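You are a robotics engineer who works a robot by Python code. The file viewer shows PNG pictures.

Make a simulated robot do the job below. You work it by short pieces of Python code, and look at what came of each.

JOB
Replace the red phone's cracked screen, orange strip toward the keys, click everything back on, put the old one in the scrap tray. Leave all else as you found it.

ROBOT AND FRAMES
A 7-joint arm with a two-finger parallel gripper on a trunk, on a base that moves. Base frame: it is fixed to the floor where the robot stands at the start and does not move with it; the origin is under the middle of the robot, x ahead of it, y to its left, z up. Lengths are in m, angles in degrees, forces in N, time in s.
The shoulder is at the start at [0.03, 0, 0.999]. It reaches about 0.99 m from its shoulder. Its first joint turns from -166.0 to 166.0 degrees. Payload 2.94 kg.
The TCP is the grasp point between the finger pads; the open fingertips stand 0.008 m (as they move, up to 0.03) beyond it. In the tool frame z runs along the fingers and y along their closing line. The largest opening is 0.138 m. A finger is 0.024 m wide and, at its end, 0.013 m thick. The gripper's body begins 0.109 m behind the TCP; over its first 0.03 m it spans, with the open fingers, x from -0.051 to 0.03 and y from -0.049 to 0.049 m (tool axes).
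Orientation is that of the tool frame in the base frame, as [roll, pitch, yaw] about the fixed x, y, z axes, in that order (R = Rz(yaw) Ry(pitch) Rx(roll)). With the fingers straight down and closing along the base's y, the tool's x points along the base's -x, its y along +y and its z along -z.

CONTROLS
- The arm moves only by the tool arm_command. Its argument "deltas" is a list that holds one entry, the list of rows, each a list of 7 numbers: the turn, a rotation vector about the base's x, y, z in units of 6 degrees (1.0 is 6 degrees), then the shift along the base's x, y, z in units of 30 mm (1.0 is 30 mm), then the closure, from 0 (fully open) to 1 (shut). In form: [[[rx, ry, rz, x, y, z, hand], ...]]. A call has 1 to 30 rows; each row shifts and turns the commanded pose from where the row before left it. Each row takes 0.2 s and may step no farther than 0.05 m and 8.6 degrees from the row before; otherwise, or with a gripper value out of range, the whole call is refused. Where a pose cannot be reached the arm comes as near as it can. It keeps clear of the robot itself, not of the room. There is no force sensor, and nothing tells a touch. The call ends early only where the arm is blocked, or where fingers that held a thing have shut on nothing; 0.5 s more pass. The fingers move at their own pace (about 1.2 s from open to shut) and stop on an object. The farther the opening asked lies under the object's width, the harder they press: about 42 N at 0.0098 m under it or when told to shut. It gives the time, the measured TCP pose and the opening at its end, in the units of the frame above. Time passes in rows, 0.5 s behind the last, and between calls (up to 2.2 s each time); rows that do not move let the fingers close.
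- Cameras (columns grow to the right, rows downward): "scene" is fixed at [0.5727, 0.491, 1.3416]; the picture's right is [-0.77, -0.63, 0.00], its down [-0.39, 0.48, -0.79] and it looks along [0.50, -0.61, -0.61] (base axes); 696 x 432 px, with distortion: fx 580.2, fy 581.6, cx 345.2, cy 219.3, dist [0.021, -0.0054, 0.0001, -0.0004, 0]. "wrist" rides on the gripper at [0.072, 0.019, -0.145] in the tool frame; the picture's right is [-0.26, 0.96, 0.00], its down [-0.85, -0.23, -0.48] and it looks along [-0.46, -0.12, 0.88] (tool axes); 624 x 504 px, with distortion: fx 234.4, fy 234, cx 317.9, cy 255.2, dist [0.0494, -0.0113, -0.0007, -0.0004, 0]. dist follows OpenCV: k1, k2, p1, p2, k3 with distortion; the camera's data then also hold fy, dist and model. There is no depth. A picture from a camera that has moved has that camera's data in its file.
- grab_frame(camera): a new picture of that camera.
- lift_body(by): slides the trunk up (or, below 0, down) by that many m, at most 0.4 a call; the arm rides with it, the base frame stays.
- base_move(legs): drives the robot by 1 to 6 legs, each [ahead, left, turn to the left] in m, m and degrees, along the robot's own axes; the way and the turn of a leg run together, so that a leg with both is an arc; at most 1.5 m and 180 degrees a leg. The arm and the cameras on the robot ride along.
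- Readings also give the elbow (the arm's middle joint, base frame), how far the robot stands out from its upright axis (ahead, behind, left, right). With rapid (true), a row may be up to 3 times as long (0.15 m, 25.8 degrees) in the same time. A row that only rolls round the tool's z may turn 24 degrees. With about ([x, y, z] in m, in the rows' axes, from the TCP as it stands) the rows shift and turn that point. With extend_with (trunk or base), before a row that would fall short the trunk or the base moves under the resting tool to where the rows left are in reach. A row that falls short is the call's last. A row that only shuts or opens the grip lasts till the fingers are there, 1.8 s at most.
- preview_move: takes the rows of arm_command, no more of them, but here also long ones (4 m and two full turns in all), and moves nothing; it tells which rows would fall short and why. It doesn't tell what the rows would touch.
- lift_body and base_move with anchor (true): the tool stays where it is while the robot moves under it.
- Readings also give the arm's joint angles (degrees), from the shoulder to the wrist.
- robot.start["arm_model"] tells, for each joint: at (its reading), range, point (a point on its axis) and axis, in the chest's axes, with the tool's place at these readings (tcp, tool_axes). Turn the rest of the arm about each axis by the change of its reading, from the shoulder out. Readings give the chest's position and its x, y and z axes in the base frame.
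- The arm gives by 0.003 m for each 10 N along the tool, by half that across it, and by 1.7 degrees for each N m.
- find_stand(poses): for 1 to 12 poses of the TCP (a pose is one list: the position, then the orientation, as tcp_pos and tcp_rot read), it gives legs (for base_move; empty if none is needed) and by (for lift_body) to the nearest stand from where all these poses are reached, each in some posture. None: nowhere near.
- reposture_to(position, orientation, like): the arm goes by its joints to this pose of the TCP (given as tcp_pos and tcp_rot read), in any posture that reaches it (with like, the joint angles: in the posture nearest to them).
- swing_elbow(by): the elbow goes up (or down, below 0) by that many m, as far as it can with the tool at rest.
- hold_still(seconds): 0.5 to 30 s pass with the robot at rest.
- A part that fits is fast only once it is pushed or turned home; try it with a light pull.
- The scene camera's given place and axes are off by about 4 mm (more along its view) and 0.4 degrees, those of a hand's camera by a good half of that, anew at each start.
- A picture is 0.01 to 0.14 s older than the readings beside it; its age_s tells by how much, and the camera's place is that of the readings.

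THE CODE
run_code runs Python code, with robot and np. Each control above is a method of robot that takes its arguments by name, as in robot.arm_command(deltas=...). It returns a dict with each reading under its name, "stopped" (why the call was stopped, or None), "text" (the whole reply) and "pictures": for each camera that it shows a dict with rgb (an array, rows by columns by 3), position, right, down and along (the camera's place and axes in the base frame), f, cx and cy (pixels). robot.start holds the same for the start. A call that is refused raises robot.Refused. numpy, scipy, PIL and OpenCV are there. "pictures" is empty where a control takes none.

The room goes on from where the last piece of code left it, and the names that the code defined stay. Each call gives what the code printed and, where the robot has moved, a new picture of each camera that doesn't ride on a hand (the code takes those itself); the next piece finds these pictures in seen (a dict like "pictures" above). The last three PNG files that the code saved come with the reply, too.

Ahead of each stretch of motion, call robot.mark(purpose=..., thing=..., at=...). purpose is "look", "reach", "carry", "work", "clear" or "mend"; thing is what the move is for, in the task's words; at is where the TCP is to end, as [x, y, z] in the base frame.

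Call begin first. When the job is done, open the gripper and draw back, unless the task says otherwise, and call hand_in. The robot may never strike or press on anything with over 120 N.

Request:
begin()

```text
The code runs in /workdir/runs/start0.
time: 0.0
tcp_pos: [0.3862, 0.196, 0.9385]
tcp_rot: [180.0, 0.0, -180.0]
opening: 0.1378
joint angles: [-26.9, 8.0, 2.2, 111.3, -0.3, 60.7, 29.2]
elbow: [0.1026, 0.0414, 1.3514]
trunk travel left (down, up): [-0.219, 0.235]
robot x, y, heading: [0.0007, 0.0025, -0.0]
stands out: [0.436, 0.283, 0.289, 0.283]
chest position: [0.0004, 0.0004, 1.0002]
chest axes: [[1.0, 0.0, 0.0], [0.0, 1.0, 0.0], [0.0, 0.0, 1.0]]
at 0 s; pictures: scene
```

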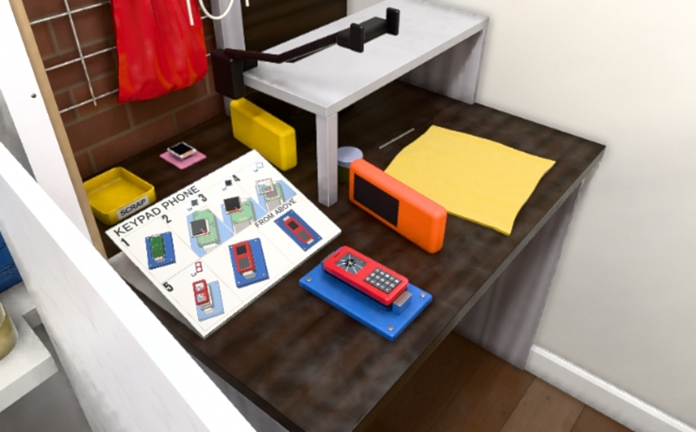

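```python
from PIL import Image
import cv2
print(robot.start.keys())
print(robot.start['text'])
print(robot.start['arm_model'])
for k,p in robot.start['pictures'].items():
    print(k,{a:b for a,b in p.items() if a!='rgb'})
s=robot.start['pictures']['scene']['rgb']
def crop(rgb,x0,y0,x1,y1,sc,name):
    im=Image.fromarray(np.asarray(rgb).astype(np.uint8)).crop((x0,y0,x1,y1)).resize((int((x1-x0)*sc),int((y1-y0)*sc)),Image.LANCZOS); im.save(name)
crop(s,100,140,350,345,5,'a.png')
crop(s,280,220,450,350,6,'b.png')
w=robot.grab_frame(camera='wrist')
print(w['text'])
p=w['pictures']['wrist'];print({a:b for a,b in p.items() if a!='rgb'})
crop(p['rgb'],0,0,624,504,2,'c.png')
```

```text
dict_keys(['stopped', 'text', 'time', 'tcp_pos', 'tcp_rot', 'opening', 'joint angles', 'elbow', 'trunk travel left (down, up)', 'robot x, y, heading', 'stands out', 'chest position', 'chest axes', 'pictures', 'arm_model'])
time: 0.0
tcp_pos: [0.3862, 0.196, 0.9385]
tcp_rot: [180.0, 0.0, -180.0]
opening: 0.1378
joint angles: [-26.9, 8.0, 2.2, 111.3, -0.3, 60.7, 29.2]
elbow: [0.1026, 0.0414, 1.3514]
trunk travel left (down, up): [-0.219, 0.235]
robot x, y, heading: [0.0007, 0.0025, -0.0]
stands out: [0.436, 0.283, 0.289, 0.283]
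chest position: [0.0004, 0.0004, 1.0002]
chest axes: [[1.0, 0.0, 0.0], [0.0, 1.0, 0.0], [0.0, 0.0, 1.0]]
{'at': [-26.88, 8.0, 2.21, 111.27, -0.33, 60.72, 29.23], 'range': [[-164.0, 164.0], [-84.0, 118.0], [-147.0, 147.0], [2.0, 147.0], [-164.0, 164.0], [-115.0, 115.0], [-172.0, 172.0]], 'point': [[0.03, 0.0, -0.14], [0.03, 0.0, 0.0], [0.0434, 0.0068, 0.1069], [0.1043, 0.0391, 0.3517], [0.2042, 0.0948, 0.3268], [0.3854, 0.1962, 0.2104], [0.3854, 0.1963, 0.1404]], 'axis': [[0.0, 0.0, -1.0], [-0.4521, 0.892, 0.0], [0.1242, 0.0629, 0.9903], [-0.4858, 0.8741, 0.0054], [0.7612, 0.426, -0.4889], [-0.4883, 0.8727, 0.0003], [0.0, 0.0003, -1.0]], 'slides': [False, False, False, False, False, False, False], 'tcp': [0.3854, 0.1963, -0.0616], 'tool_axes': [[-1.0, 0.0001, 0.0], [0.0001, 1.0, 0.0003], [0.0, 0.0003, -1.0]]}
scene {'position': array([0.5727, 0.491 , 1.3416]), 'right': array([-0.7734, -0.634 ,  0.    ]), 'down': array([-0.3895,  0.4752, -0.7889]), 'along': array([ 0.5002, -0.6101, -0.6145]), 'f': 580.2, 'cx': 345.2, 'cy': 219.3, 'fy': 581.6, 'dist': array([ 0.021 , -0.0054,  0.0001, -0.0004,  0.    ]), 'model': 'radial', 'age_s': 0.109}
wrist {'position': array([0.3137, 0.2161, 1.0834]), 'right': array([ 2.627e-01,  9.648e-01, -6.000e-04]), 'down': array([ 0.848 , -0.2305,  0.4771]), 'along': array([ 0.4602, -0.1258, -0.8788]), 'f': 234.4, 'cx': 317.9, 'cy': 255.2, 'fy': 234.0, 'dist': array([ 0.0494, -0.0113, -0.0007, -0.0004,  0.    ]), 'model': 'radial', 'age_s': 0.123}
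taken
{'position': array([0.3137, 0.2161, 1.0834]), 'right': array([ 2.627e-01,  9.648e-01, -6.000e-04]), 'down': array([ 0.848 , -0.2305,  0.4771]), 'along': array([ 0.4602, -0.1258, -0.8788]), 'f': 234.4, 'cx': 317.9, 'cy': 255.2, 'fy': 234.0, 'dist': array([ 0.0494, -0.0113, -0.0007, -0.0004,  0.    ]), 'model': 'radial', 'age_s': 0.123}
at 0 s; pictures: a.png, b.png, c.png
```

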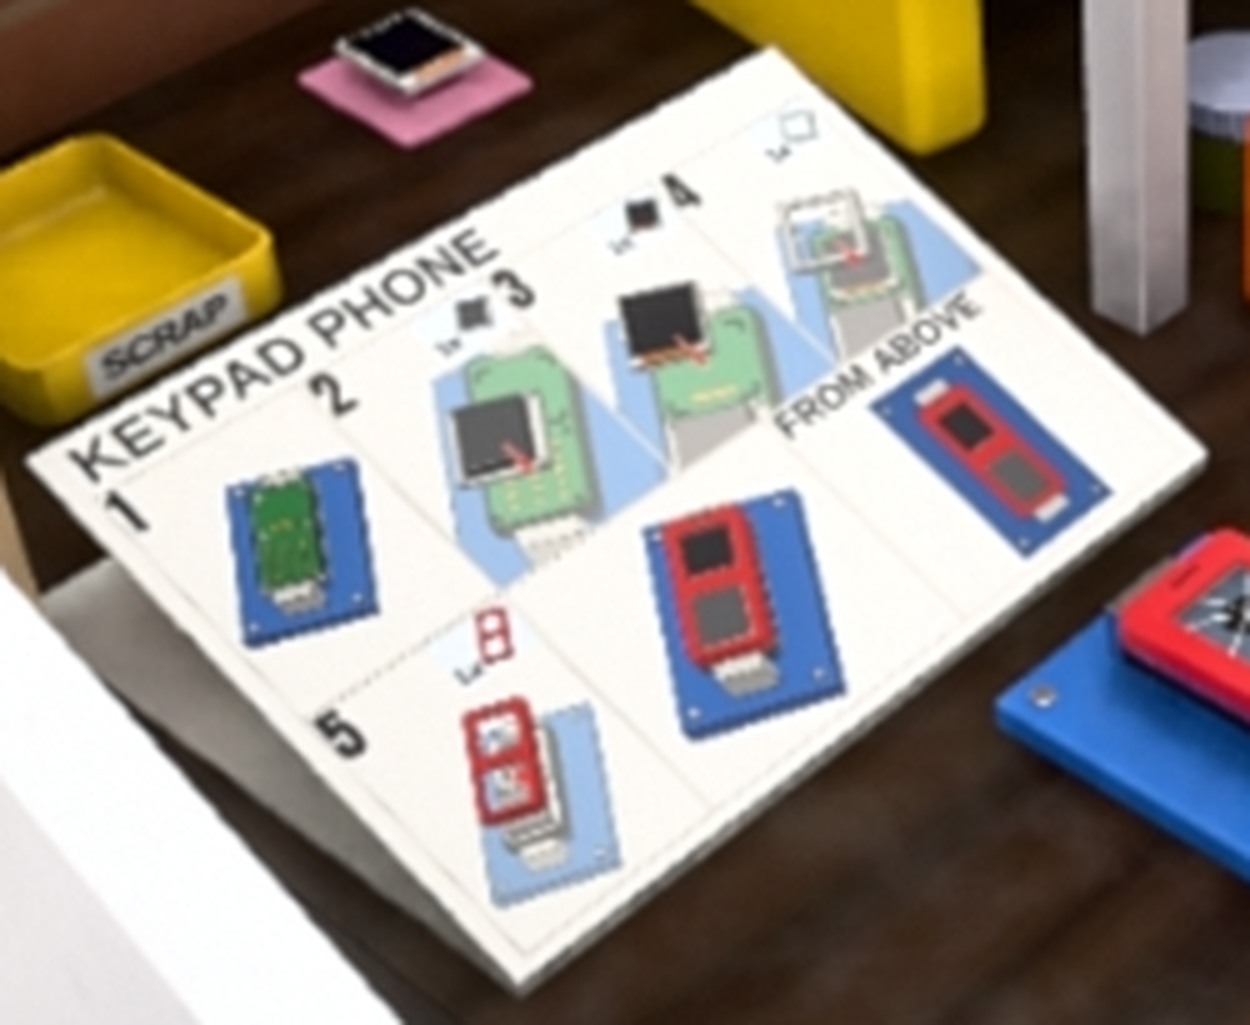

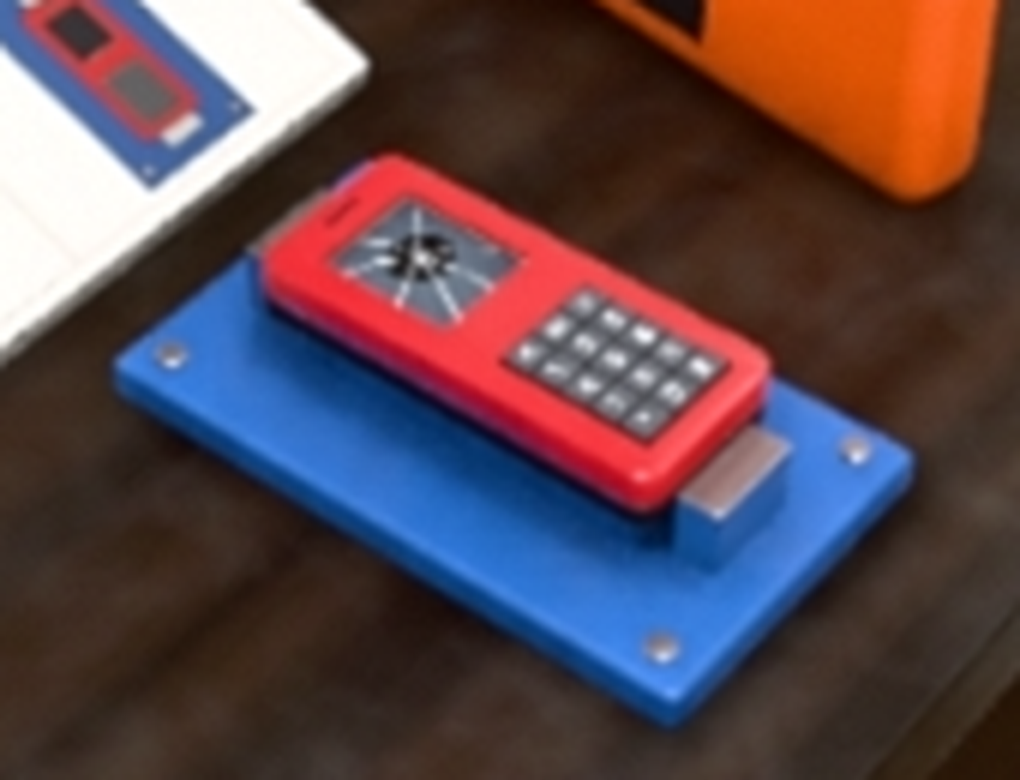

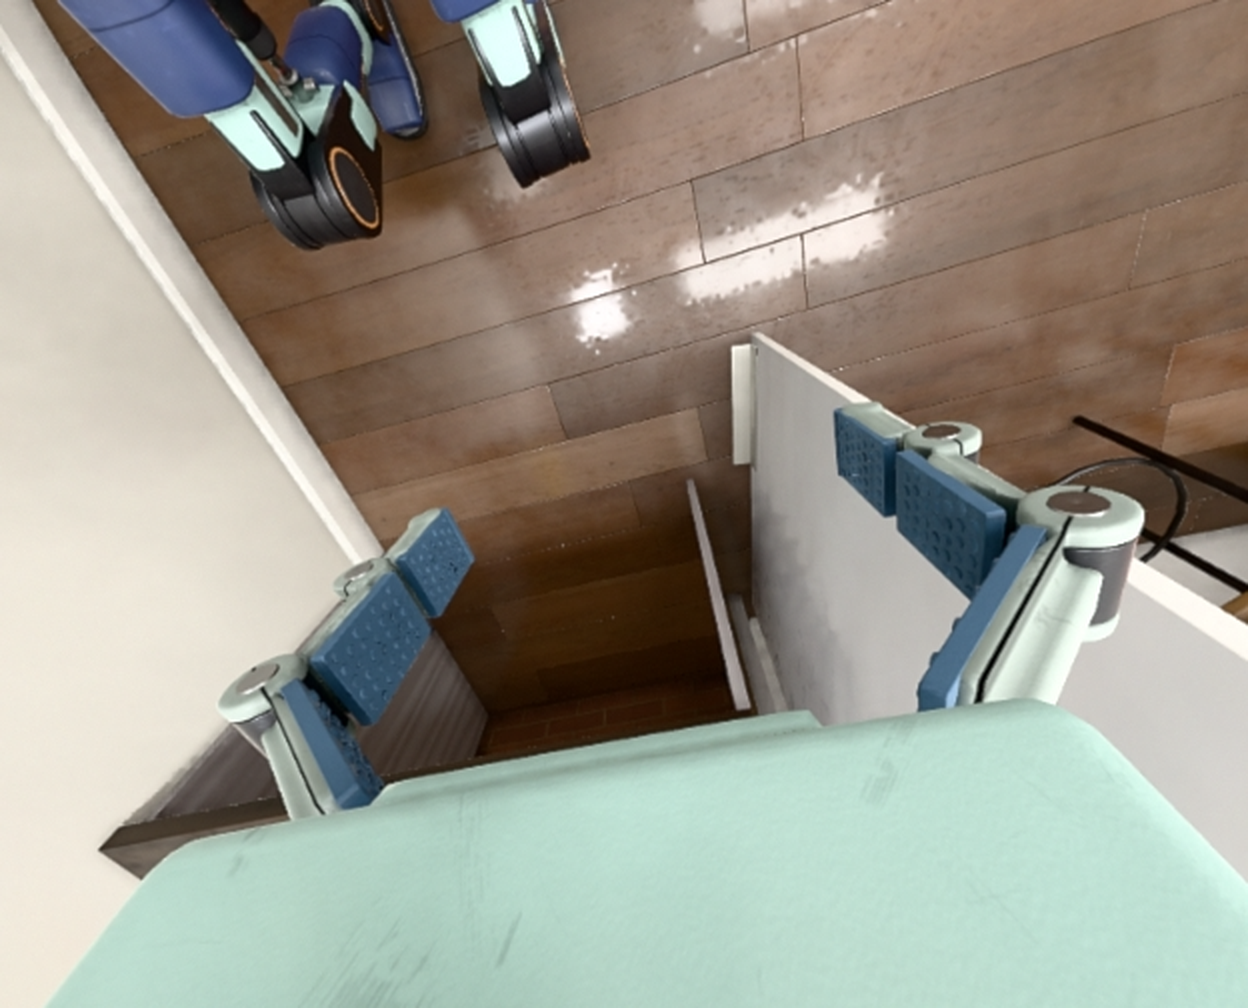

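```python
from scipy.spatial.transform import Rotation as Rot
np.set_printoptions(precision=4,suppress=True)
def KD(c):
    return np.array([[c['f'],0,c['cx']],[0,c.get('fy',c['f']),c['cy']],[0,0,1.]]),np.array(c['dist'],float)
def Rc(c): return np.array([c['right'],c['down'],c['along']]).T
def ray(c,u,v):
    K,D=KD(c)
    x=cv2.undistortPointsIter(np.array([[[u,v]]],float),K,D,None,None,(3,100,1e-10))[0,0]
    d=Rc(c)@np.array([x[0],x[1],1]);return np.array(c['position']),d/np.linalg.norm(d)
def atz(c,u,v,z):
    o,d=ray(c,u,v);return o+d*(z-o[2])/d[2]
def proj(c,P):
    K,D=KD(c);P=np.atleast_2d(np.array(P,float))
    q=(P-np.array(c['position']))@Rc(c)
    return cv2.projectPoints(q,np.zeros(3),np.zeros(3),K,D)[0][:,0]
def tri(*obs):
    A=np.zeros((3,3));b=np.zeros(3);L=[]
    for c,u,v in obs:
        o,d=ray(c,u,v);M=np.eye(3)-np.outer(d,d);A+=M;b+=M@o;L.append((M,o))
    P=np.linalg.solve(A,b);return P,[round(float(np.linalg.norm(M@(P-o))),4) for M,o in L]
S0=robot.start['pictures']['scene'];W0=p
print(tri((S0,606,146),(W0,50,425)))
for z in (0.75,0.8,0.85,0.9,0.95):
    print(z,[atz(S0,u,v,z)[:2] for u,v in [(606,146),(355,428),(299,283),(392,340),(432,300),(182,160),(120,215)]])
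crop(s,0,0,696,432,2,'a.png')
crop(s,150,130,215,180,14,'b.png')
crop(s,170,160,310,270,9,'c.png')
```

```text
(array([ 0.8175, -0.6647,  0.7193]), [0.0021, 0.0021])
0.75 [array([ 0.8054, -0.6036]), array([0.8021, 0.1937]), array([1.0109, 0.0625]), array([0.8442, 0.0632]), array([ 0.8429, -0.0312]), array([ 1.4109, -0.0411]), array([1.3524, 0.133 ])]
0.8 [array([ 0.7857, -0.5111]), array([0.7827, 0.2188]), array([0.9738, 0.0987]), array([0.8213, 0.0993]), array([0.82  , 0.0129]), array([1.3401, 0.0039]), array([1.2865, 0.1632])]
0.85 [array([ 0.7661, -0.4186]), array([0.7633, 0.2439]), array([0.9368, 0.1349]), array([0.7983, 0.1355]), array([0.7972, 0.057 ]), array([1.2692, 0.0488]), array([1.2206, 0.1935])]
0.9 [array([ 0.7464, -0.3261]), array([0.7439, 0.269 ]), array([0.8998, 0.1712]), array([0.7754, 0.1716]), array([0.7744, 0.1012]), array([1.1984, 0.0938]), array([1.1547, 0.2237])]
0.95 [array([ 0.7267, -0.2336]), array([0.7245, 0.2942]), array([0.8627, 0.2074]), array([0.7524, 0.2078]), array([0.7515, 0.1453]), array([1.1275, 0.1388]), array([1.0888, 0.254 ])]
at 0 s; pictures: a.png, b.png, c.png
```

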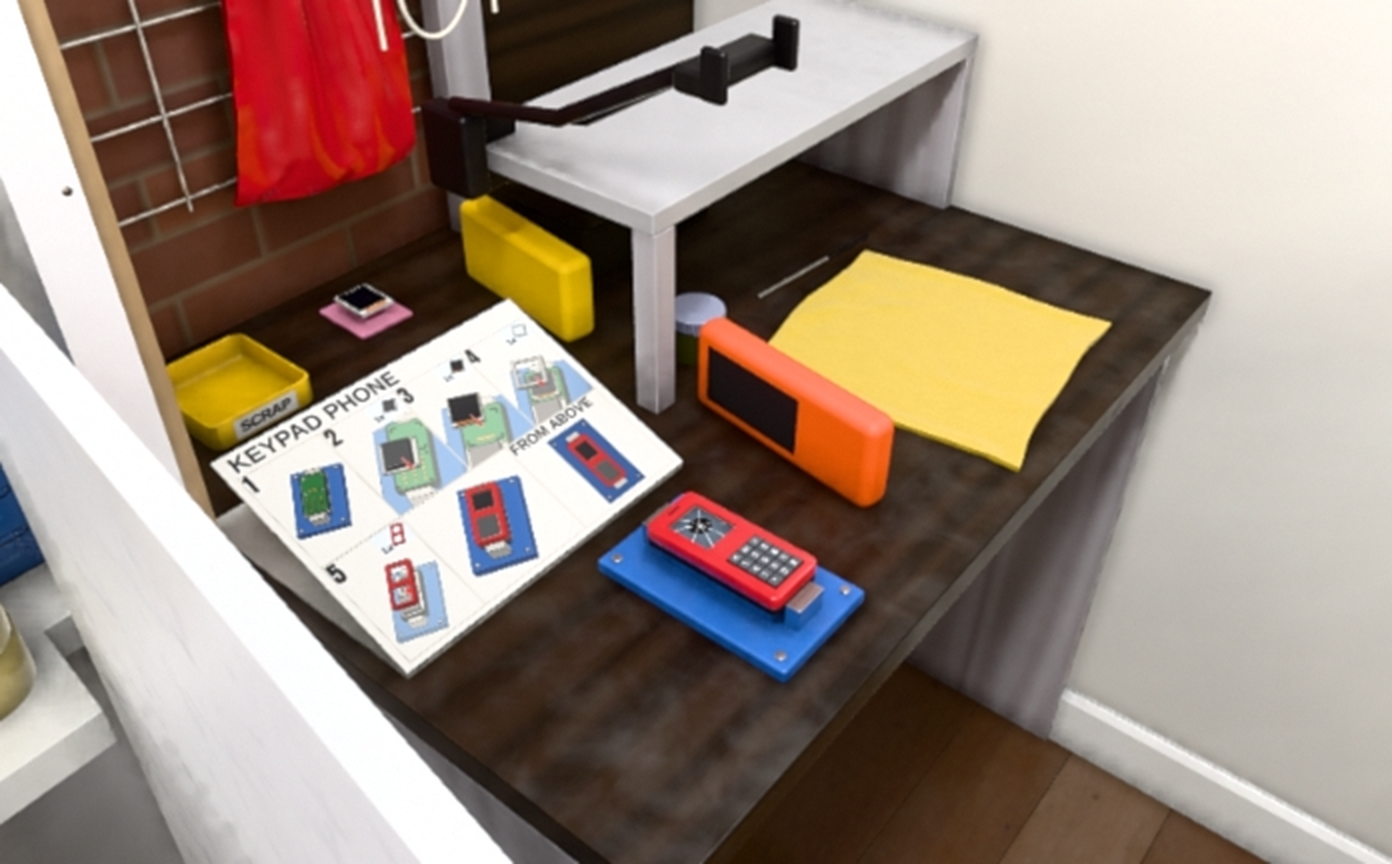

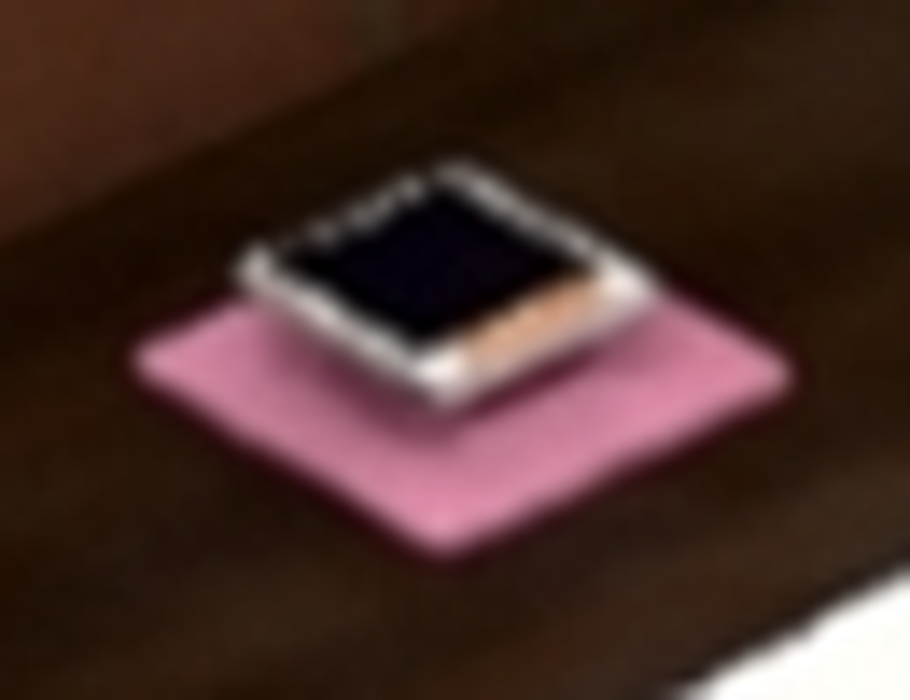

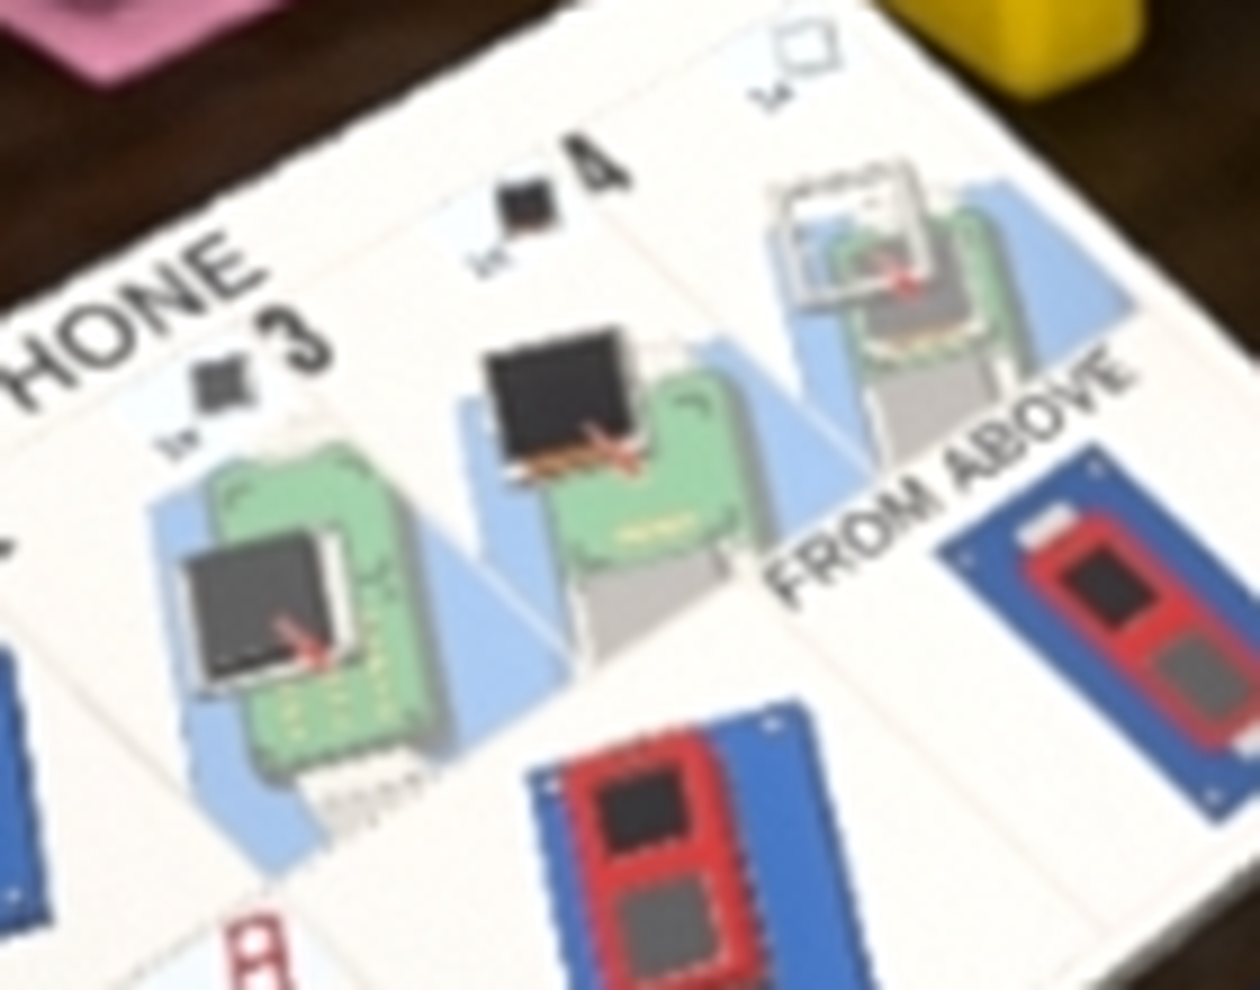

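```python
ZT=0.72
pts={'tablecorner':(352,436,ZT),'table left edge':(175,332,ZT),'jigFL':(299,281,ZT+.008),'jigNL':(392,336,ZT+.008),'jigNR':(432,296,ZT+.008),
'phoneFL':(322,263,ZT+.04),'phoneFR':(345,244,ZT+.04),'phoneNL':(388,302,ZT+.04),'phoneNR':(410,279,ZT+.04),
'newscr':(182,150,ZT+.02),'padL':(159,156,ZT),'padN':(181.5,170,ZT),'padR':(207,157,ZT),'tray':(118,190,ZT+.03),'trayN':(109,226,ZT),'trayR':(157,203,ZT),
'sheetNL':(204,338,ZT),'sheetNR':(341,233,ZT),'post':(328,206,ZT),'orangeN':(433,253,ZT),'orangeF':(349,203,ZT),'yellowN':(285,171,ZT),'yellowF':(233,138,ZT),'wall':(160,143,ZT),'wall2':(225,114,ZT),'clothN':(510,235,ZT),'sheetFLfoot':(108,259,ZT)}
for k,(u,v,z) in pts.items(): print(k,atz(S0,u,v,z))
def height(u,v,xy):
    o,d=ray(S0,u,v);t=np.dot(np.array(xy)-o[:2],d[:2])/np.dot(d[:2],d[:2]);return o+d*t
print('shelf',height(328,105,atz(S0,328,206,ZT)[:2]))
print('orange',height(440,210,atz(S0,433,253,ZT)[:2]))
print('yellow',height(285,132,atz(S0,285,171,ZT)[:2]))
for z in (.76,.78,.8,.82,.85): print(z,atz(S0,105,231,z),atz(S0,254,149,z))
print('partition', atz(W0,378,168,0.02),atz(W0,376,310,0.02))
for z in (.9,1.0,1.1,1.2): print(z,atz(S0,0,143,z),atz(S0,257,432,z))
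for z in (.88,.9,.95,1.0,1.1): print('holder',z,atz(S0,228,75,z),atz(S0,285,58,z),atz(S0,370,32,z))
def top(c,x0,x1,y0,y1,z,res,name=None,grid=None):
    xs=np.arange(x1,x0,-res);ys=np.arange(y1,y0,-res)
    X,Y=np.meshgrid(xs,ys,indexing='ij')
    uv=proj(c,np.c_[X.ravel(),Y.ravel(),np.full(X.size,z)]).reshape(*X.shape,2).astype(np.float32)
    im=cv2.remap(np.asarray(c['rgb']).astype(np.uint8),uv[...,0],uv[...,1],cv2.INTER_CUBIC)
    if grid:
        im=im.copy()
        for x in np.arange(np.ceil(x0/grid)*grid,x1,grid):
            r=int(round((x1-x)/res));cv2.line(im,(0,r),(12,r),(0,255,0),1);cv2.putText(im,'%.3f'%x,(14,r+4),0,.4,(0,255,0))
            for y in np.arange(np.ceil(y0/grid)*grid,y1,grid):
                cv2.circle(im,(int(round((y1-y)/res)),r),1,(0,255,0),-1)
        for y in np.arange(np.ceil(y0/grid)*grid,y1,grid):
            r=int(round((y1-y)/res));cv2.line(im,(r,0),(r,12),(0,255,0),1);cv2.putText(im,'%.3f'%y,(r-18,24),0,.4,(0,255,0))
    if name: Image.fromarray(im).save(name)
    return im
_=top(S0,0.75,1.6,-0.4,0.35,ZT,0.0008,'a.png',0.1)
```

```text
tablecorner [0.81  0.189 0.72 ]
table left edge [1.1005 0.2212 0.72  ]
jigFL [1.0301 0.0434 0.728 ]
jigNL [0.8584 0.0416 0.728 ]
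jigNR [ 0.8573 -0.0575  0.728 ]
phoneFL [1.0059 0.017  0.76  ]
phoneFR [ 1.007  -0.0383  0.76  ]
phoneNL [0.8831 0.0193 0.76  ]
phoneNR [ 0.8854 -0.0376  0.76  ]
newscr [ 1.4549 -0.0736  0.74  ]
padL [ 1.5013 -0.0482  0.72  ]
padN [ 1.4248 -0.0444  0.72  ]
padR [ 1.4237 -0.1072  0.72  ]
tray [1.4181 0.0932 0.75  ]
trayN [1.3796 0.1446 0.72  ]
trayR [1.3715 0.0521 0.72  ]
sheetNL [1.0608 0.2028 0.72  ]
sheetNR [ 1.0603 -0.0925  0.72  ]
post [ 1.1272 -0.1366  0.72  ]
orangeN [ 0.9123 -0.1478  0.72  ]
orangeF [ 1.1037 -0.1675  0.72  ]
yellowN [ 1.2665 -0.17    0.72  ]
yellowF [ 1.4403 -0.1918  0.72  ]
wall [ 1.5421 -0.081   0.72  ]
wall2 [ 1.535  -0.2531  0.72  ]
clothN [ 0.837  -0.2688  0.72  ]
sheetFLfoot [1.3064 0.1936 0.72  ]
shelf [ 1.1244 -0.139   0.9187]
orange [ 0.91   -0.149   0.8075]
yellow [ 1.2626 -0.1739  0.8057]
0.76 [1.3213 0.1781 0.76  ] [ 1.3217 -0.1452  0.76  ]
0.78 [1.2956 0.1888 0.78  ] [ 1.296  -0.1233  0.78  ]
0.8 [1.2699 0.1996 0.8   ] [ 1.2702 -0.1014  0.8   ]
0.82 [1.2441 0.2103 0.82  ] [ 1.2444 -0.0795  0.82  ]
0.85 [1.2055 0.2265 0.85  ] [ 1.2058 -0.0467  0.85  ]
partition [0.5295 0.422  0.02  ] [1.3147 0.2971 0.02  ]
0.9 [1.4422 0.2341 0.9   ] [0.8054 0.3241 0.9   ]
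1.0 [1.2453 0.2923 1.    ] [0.7527 0.3619 1.    ]
1.1 [1.0484 0.3505 1.1   ] [0.7    0.3997 1.1   ]
1.2 [0.8515 0.4086 1.2   ] [0.6473 0.4375 1.2   ]
holder 0.88 [ 1.4013 -0.1697  0.88  ] [ 1.3746 -0.2968  0.88  ] [ 1.3302 -0.5192  0.88  ]
holder 0.9 [ 1.3654 -0.1411  0.9   ] [ 1.3398 -0.2627  0.9   ] [ 1.2974 -0.4754  0.9   ]
holder 0.95 [ 1.2757 -0.0695  0.95  ] [ 1.253  -0.1773  0.95  ] [ 1.2154 -0.366   0.95  ]
holder 1.0 [1.1859 0.0021 1.    ] [ 1.1661 -0.092   1.    ] [ 1.1333 -0.2565  1.    ]
holder 1.1 [1.0064 0.1452 1.1   ] [0.9924 0.0787 1.1   ] [ 0.9692 -0.0377  1.1   ]
at 0 s; pictures: a.png
```

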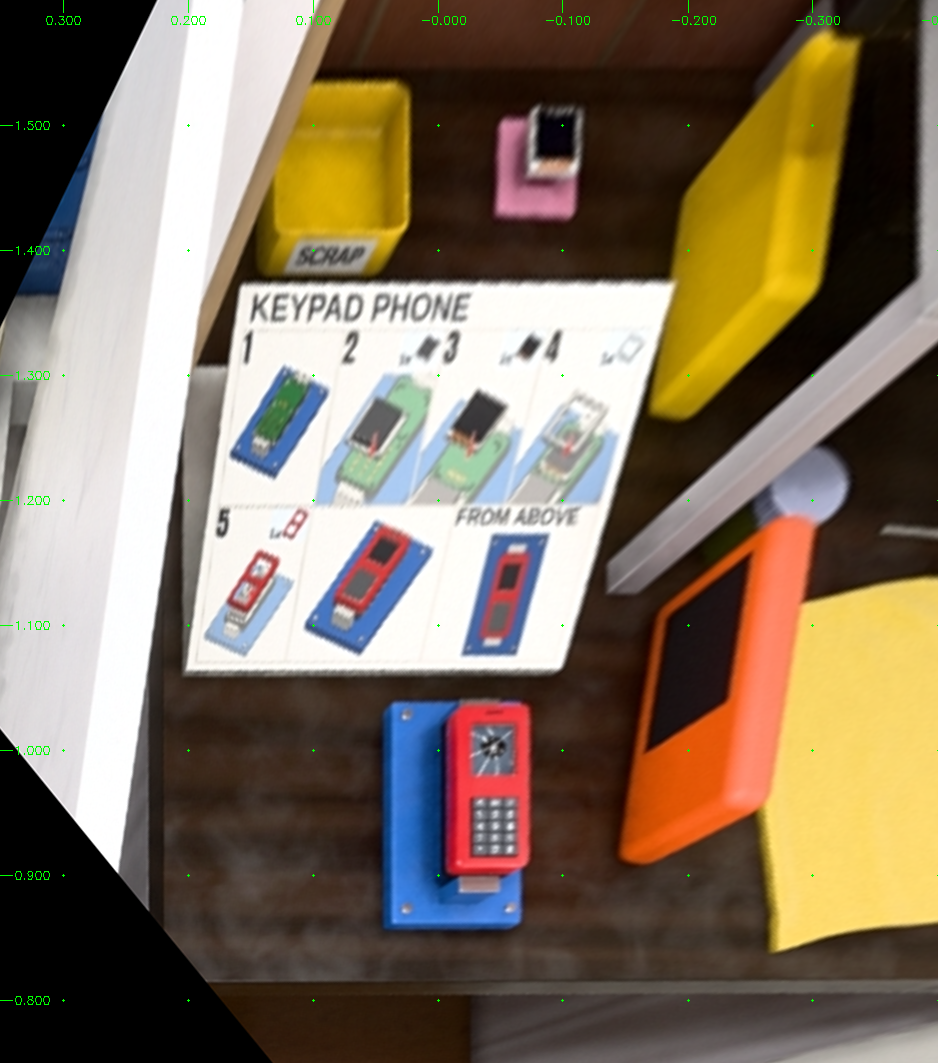

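```python
def Rtool(tilt=0,yaw=0):
    # fingers down, closing along y; tilt>0 points the fingers forward
    R0=np.diag([-1.,1,-1])
    return Rot.from_euler('z',yaw,degrees=True).as_matrix()@Rot.from_euler('y',-tilt,degrees=True).as_matrix()@R0
def eul(R): return [float(a) for a in Rot.from_matrix(R).as_euler('xyz',degrees=True)]
for t in (0,15,30,45,60):
    r=robot.find_stand(poses=[[1.46,-0.076,0.75]+eul(Rtool(t))]);print(t,Rtool(t)[:,2],r['text'])
    r=robot.find_stand(poses=[[1.46,-0.076,0.75]+eul(Rtool(t)),[0.98,-0.01,0.77]+eul(Rtool(t))]);print('  both',r['text'])
print(robot.find_stand(poses=[[0.945,-0.01,0.77]+eul(Rtool(0))])['text'])
print('wheels',atz(W0,160,112,0.03),atz(W0,272,80,0.03),atz(W0,203,65,0.02))
print('under table',atz(W0,345,241,0.0),atz(W0,375,353,0.0),atz(W0,243,357,0),atz(S0,524,369,0))
crop(W0['rgb'],0,0,320,140,4,'a.png')
crop(W0['rgb'],180,150,460,400,4,'b.png')
```

```text
0 [ 0.  0. -1.] legs: [[0.825, -0.15, 0.0]]
by: -0.2
  both legs: [[0.825, -0.15, 0.0]]
by: -0.2
15 [ 0.2588  0.     -0.9659] legs: [[0.825, -0.15, 0.0]]
by: -0.2
  both legs: [[0.825, -0.15, 0.0]]
by: -0.2
30 [ 0.5    0.    -0.866] legs: [[0.825, -0.15, 0.0]]
by: -0.2
  both legs: [[0.825, -0.225, 0.0]]
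by: -0.2
45 [ 0.7071  0.     -0.7071] legs: [[0.675, -0.075, 0.0]]
by: 0.0
  both legs: [[0.75, -0.225, 0.0]]
by: -0.2
60 [ 0.866  0.    -0.5  ] legs: [[0.675, -0.075, 0.0]]
by: 0.0
  both legs: [[0.675, -0.3, 0.0]]
by: 0.0
legs: [[0.375, 0.0, 0.0]]
by: 0.0
wheels [ 0.1204 -0.345   0.03  ] [0.1346 0.0945 0.03  ] [ 0.0339 -0.1247  0.02  ]
under table [0.8378 0.2157 0.    ] [1.7043 0.2345 0.    ] [ 1.5068 -0.635   0.    ] [ 0.8397 -0.6306  0.    ]
at 0 s; pictures: scene, a.png, b.png
```

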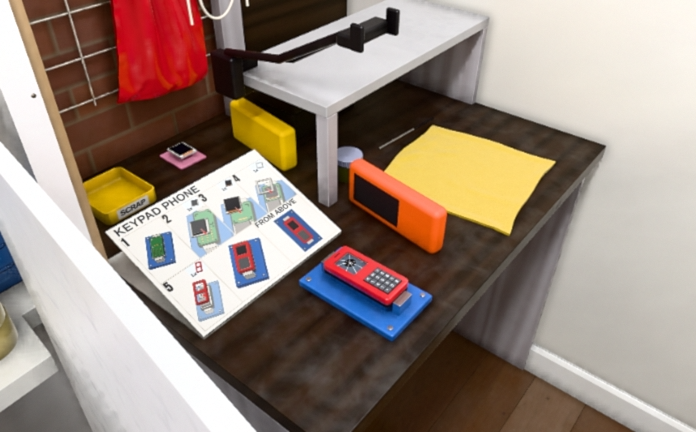

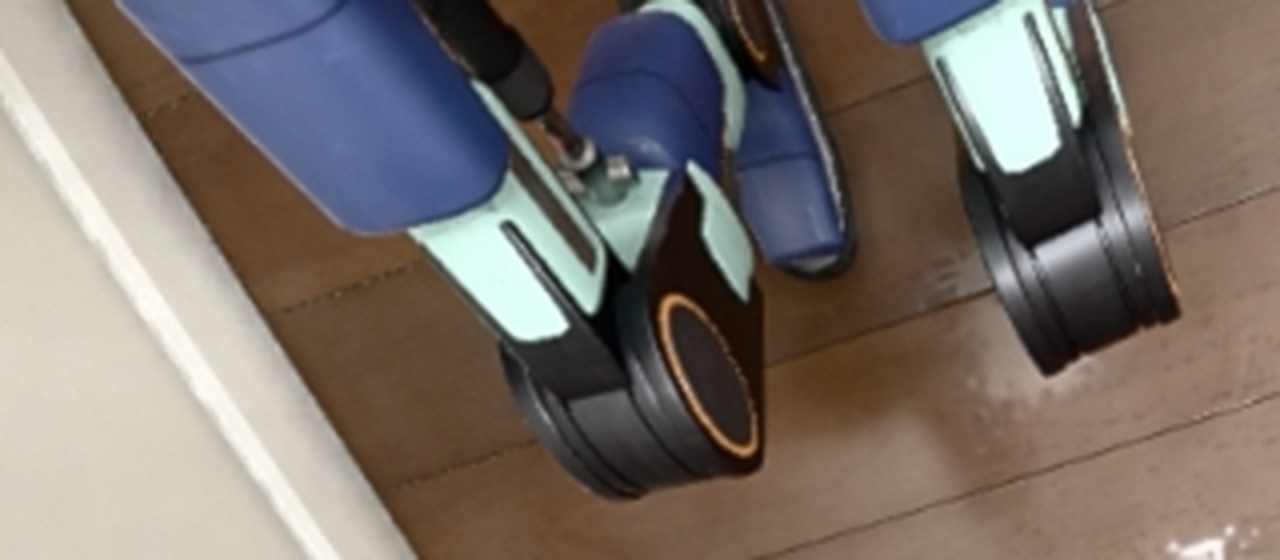

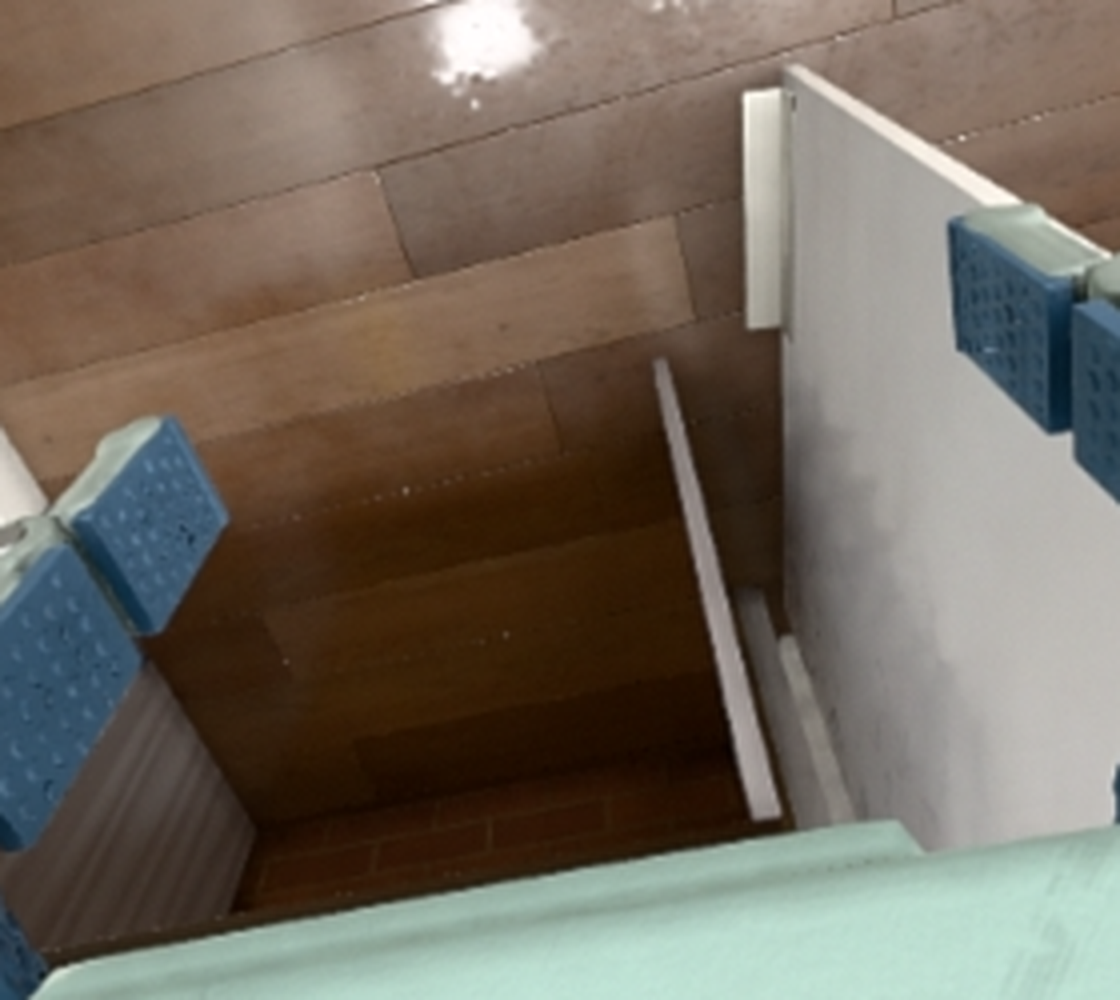

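```python
robot.mark(purpose='reach',thing="red phone's cover",at=[0.886,0.106,0.9385])
r=robot.base_move(legs=[[0.5,-0.09,0]]);print(r['text'])
def grab(c='wrist'): return robot.grab_frame(camera=c)['pictures'][c]
W1=grab();crop(W1['rgb'],0,0,624,504,2,'a.png');print(W1['position'])
```

```text
time: 3.1
tcp_pos: [0.8908, 0.1068, 0.9385]
tcp_rot: [180.0, 0.0, -180.0]
opening: 0.1378
joint angles: [-26.9, 8.0, 2.2, 111.3, -0.3, 60.7, 29.2]
elbow: [0.6091, -0.0497, 1.349]
trunk travel left (down, up): [-0.219, 0.235]
robot x, y, heading: [0.5066, -0.0879, -0.2]
stands out: [0.436, 0.283, 0.289, 0.283]
chest position: [0.5064, -0.089, 0.9989]
chest axes: [[1.0, 0.0, 0.0001], [0.0, 1.0, 0.0001], [-0.0001, -0.0001, 1.0]]
[0.8194 0.1259 1.0824]
at 3 s; pictures: scene, a.png
```

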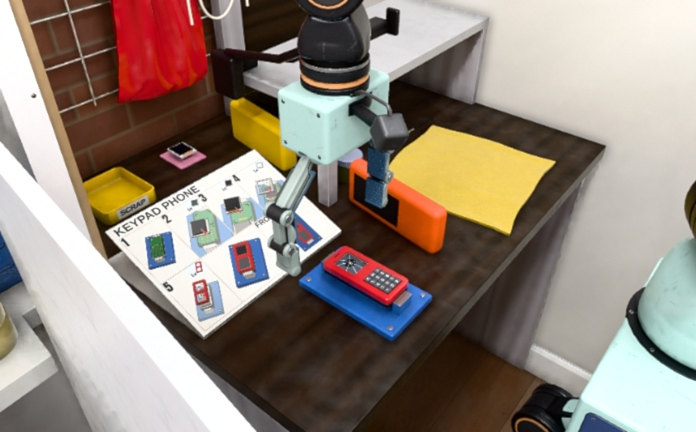

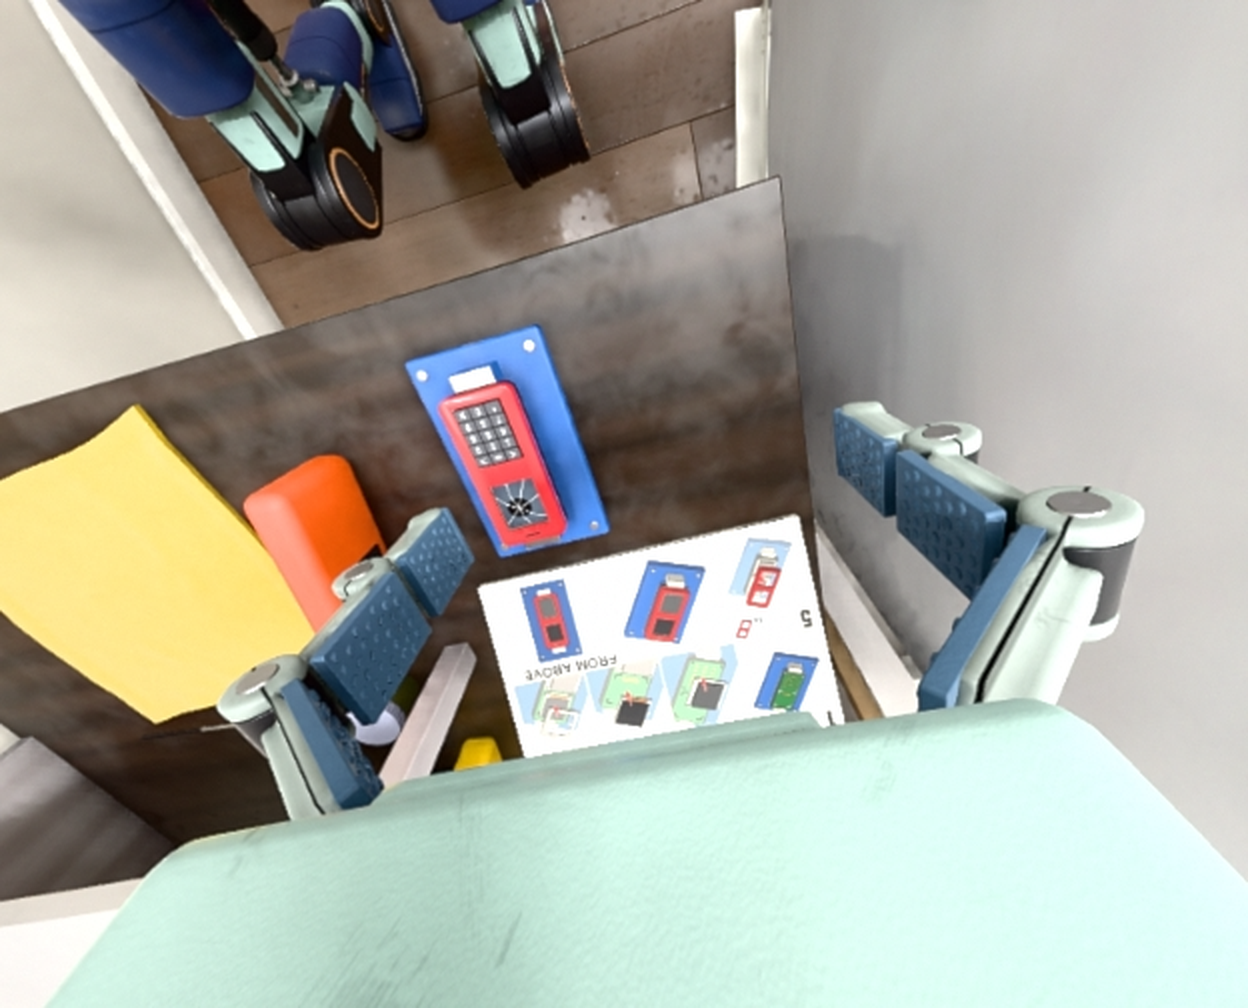

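```python
S1=seen['scene']
def cropg(c,x0,y0,x1,y1,sc,name,pts=None,step=10,gamma=1,lines=None):
    rgb=np.asarray(c['rgb'] if isinstance(c,dict) else c).astype(np.float32)
    rgb=(255*(rgb/255)**gamma).clip(0,255).astype(np.uint8)
    M=np.array([[sc,0,-x0*sc],[0,sc,-y0*sc]],float)   # out px = (u-x0)*sc exactly
    im=cv2.warpAffine(rgb,M,(int((x1-x0)*sc),int((y1-y0)*sc)),flags=cv2.INTER_CUBIC)
    for u in range(int(np.ceil(x0/step)*step),x1,step):
        X=int((u-x0)*sc);cv2.line(im,(X,0),(X,8),(0,255,0),1);cv2.putText(im,str(u),(X-12,20),0,.4,(0,255,0))
    for v in range(int(np.ceil(y0/step)*step),y1,step):
        Y=int((v-y0)*sc);cv2.line(im,(0,Y),(8,Y),(0,255,0),1);cv2.putText(im,str(v),(10,Y+4),0,.4,(0,255,0))
    if pts is not None:
        for u,v in pts: cv2.drawMarker(im,(int(round((u-x0)*sc)),int(round((v-y0)*sc))),(0,255,0),cv2.MARKER_CROSS,9,1)
    if lines is not None:
        cols=[(0,255,0),(255,255,0),(0,255,255),(255,0,255),(255,128,0)]
        for i,L in enumerate(lines):
            q=np.round((np.array(L)-[x0,y0])*sc*16).astype(np.int32)
            cv2.polylines(im,[q],True,cols[i%5],1,cv2.LINE_AA,4)
    if name: Image.fromarray(im).save(name)
    return im
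cropg(S1,500,160,696,432,4,'a.png',step=20)
cropg(W1,195,155,315,285,9,'b.png')
cropg(S0,290,235,440,345,9,'c.png')
for z in (.7,.73,.76,.78,.8,.83,.86):
    print(z,atz(S1,626,322,z),atz(S1,583,391,z),proj(S1,[0.5364,-0.089,z]))
print(tri((S1,513,420),(W1,156,124)))
```

```text
0.7 [ 0.6231 -0.2178  0.7   ] [ 0.6259 -0.0618  0.7   ] [[661.9851 415.692 ]]
0.73 [ 0.6207 -0.1847  0.73  ] [ 0.6234 -0.036   0.73  ] [[670.1877 401.2894]]
0.76 [ 0.6184 -0.1515  0.76  ] [ 0.6209 -0.0101  0.76  ] [[678.8353 386.1262]]
0.78 [ 0.6168 -0.1295  0.78  ] [0.6193 0.0071 0.78  ] [[684.8662 375.5639]]
0.8 [ 0.6152 -0.1074  0.8   ] [0.6176 0.0243 0.8   ] [[691.1241 364.6151]]
0.83 [ 0.6129 -0.0742  0.83  ] [0.6151 0.0502 0.83  ] [[700.9659 347.418 ]]
0.86 [ 0.6105 -0.0411  0.86  ] [0.6126 0.076  0.86  ] [[711.3981 329.2184]]
(array([ 0.7218, -0.2453,  0.3619]), [0.0349, 0.0349])
at 3 s; pictures: a.png, b.png, c.png
```

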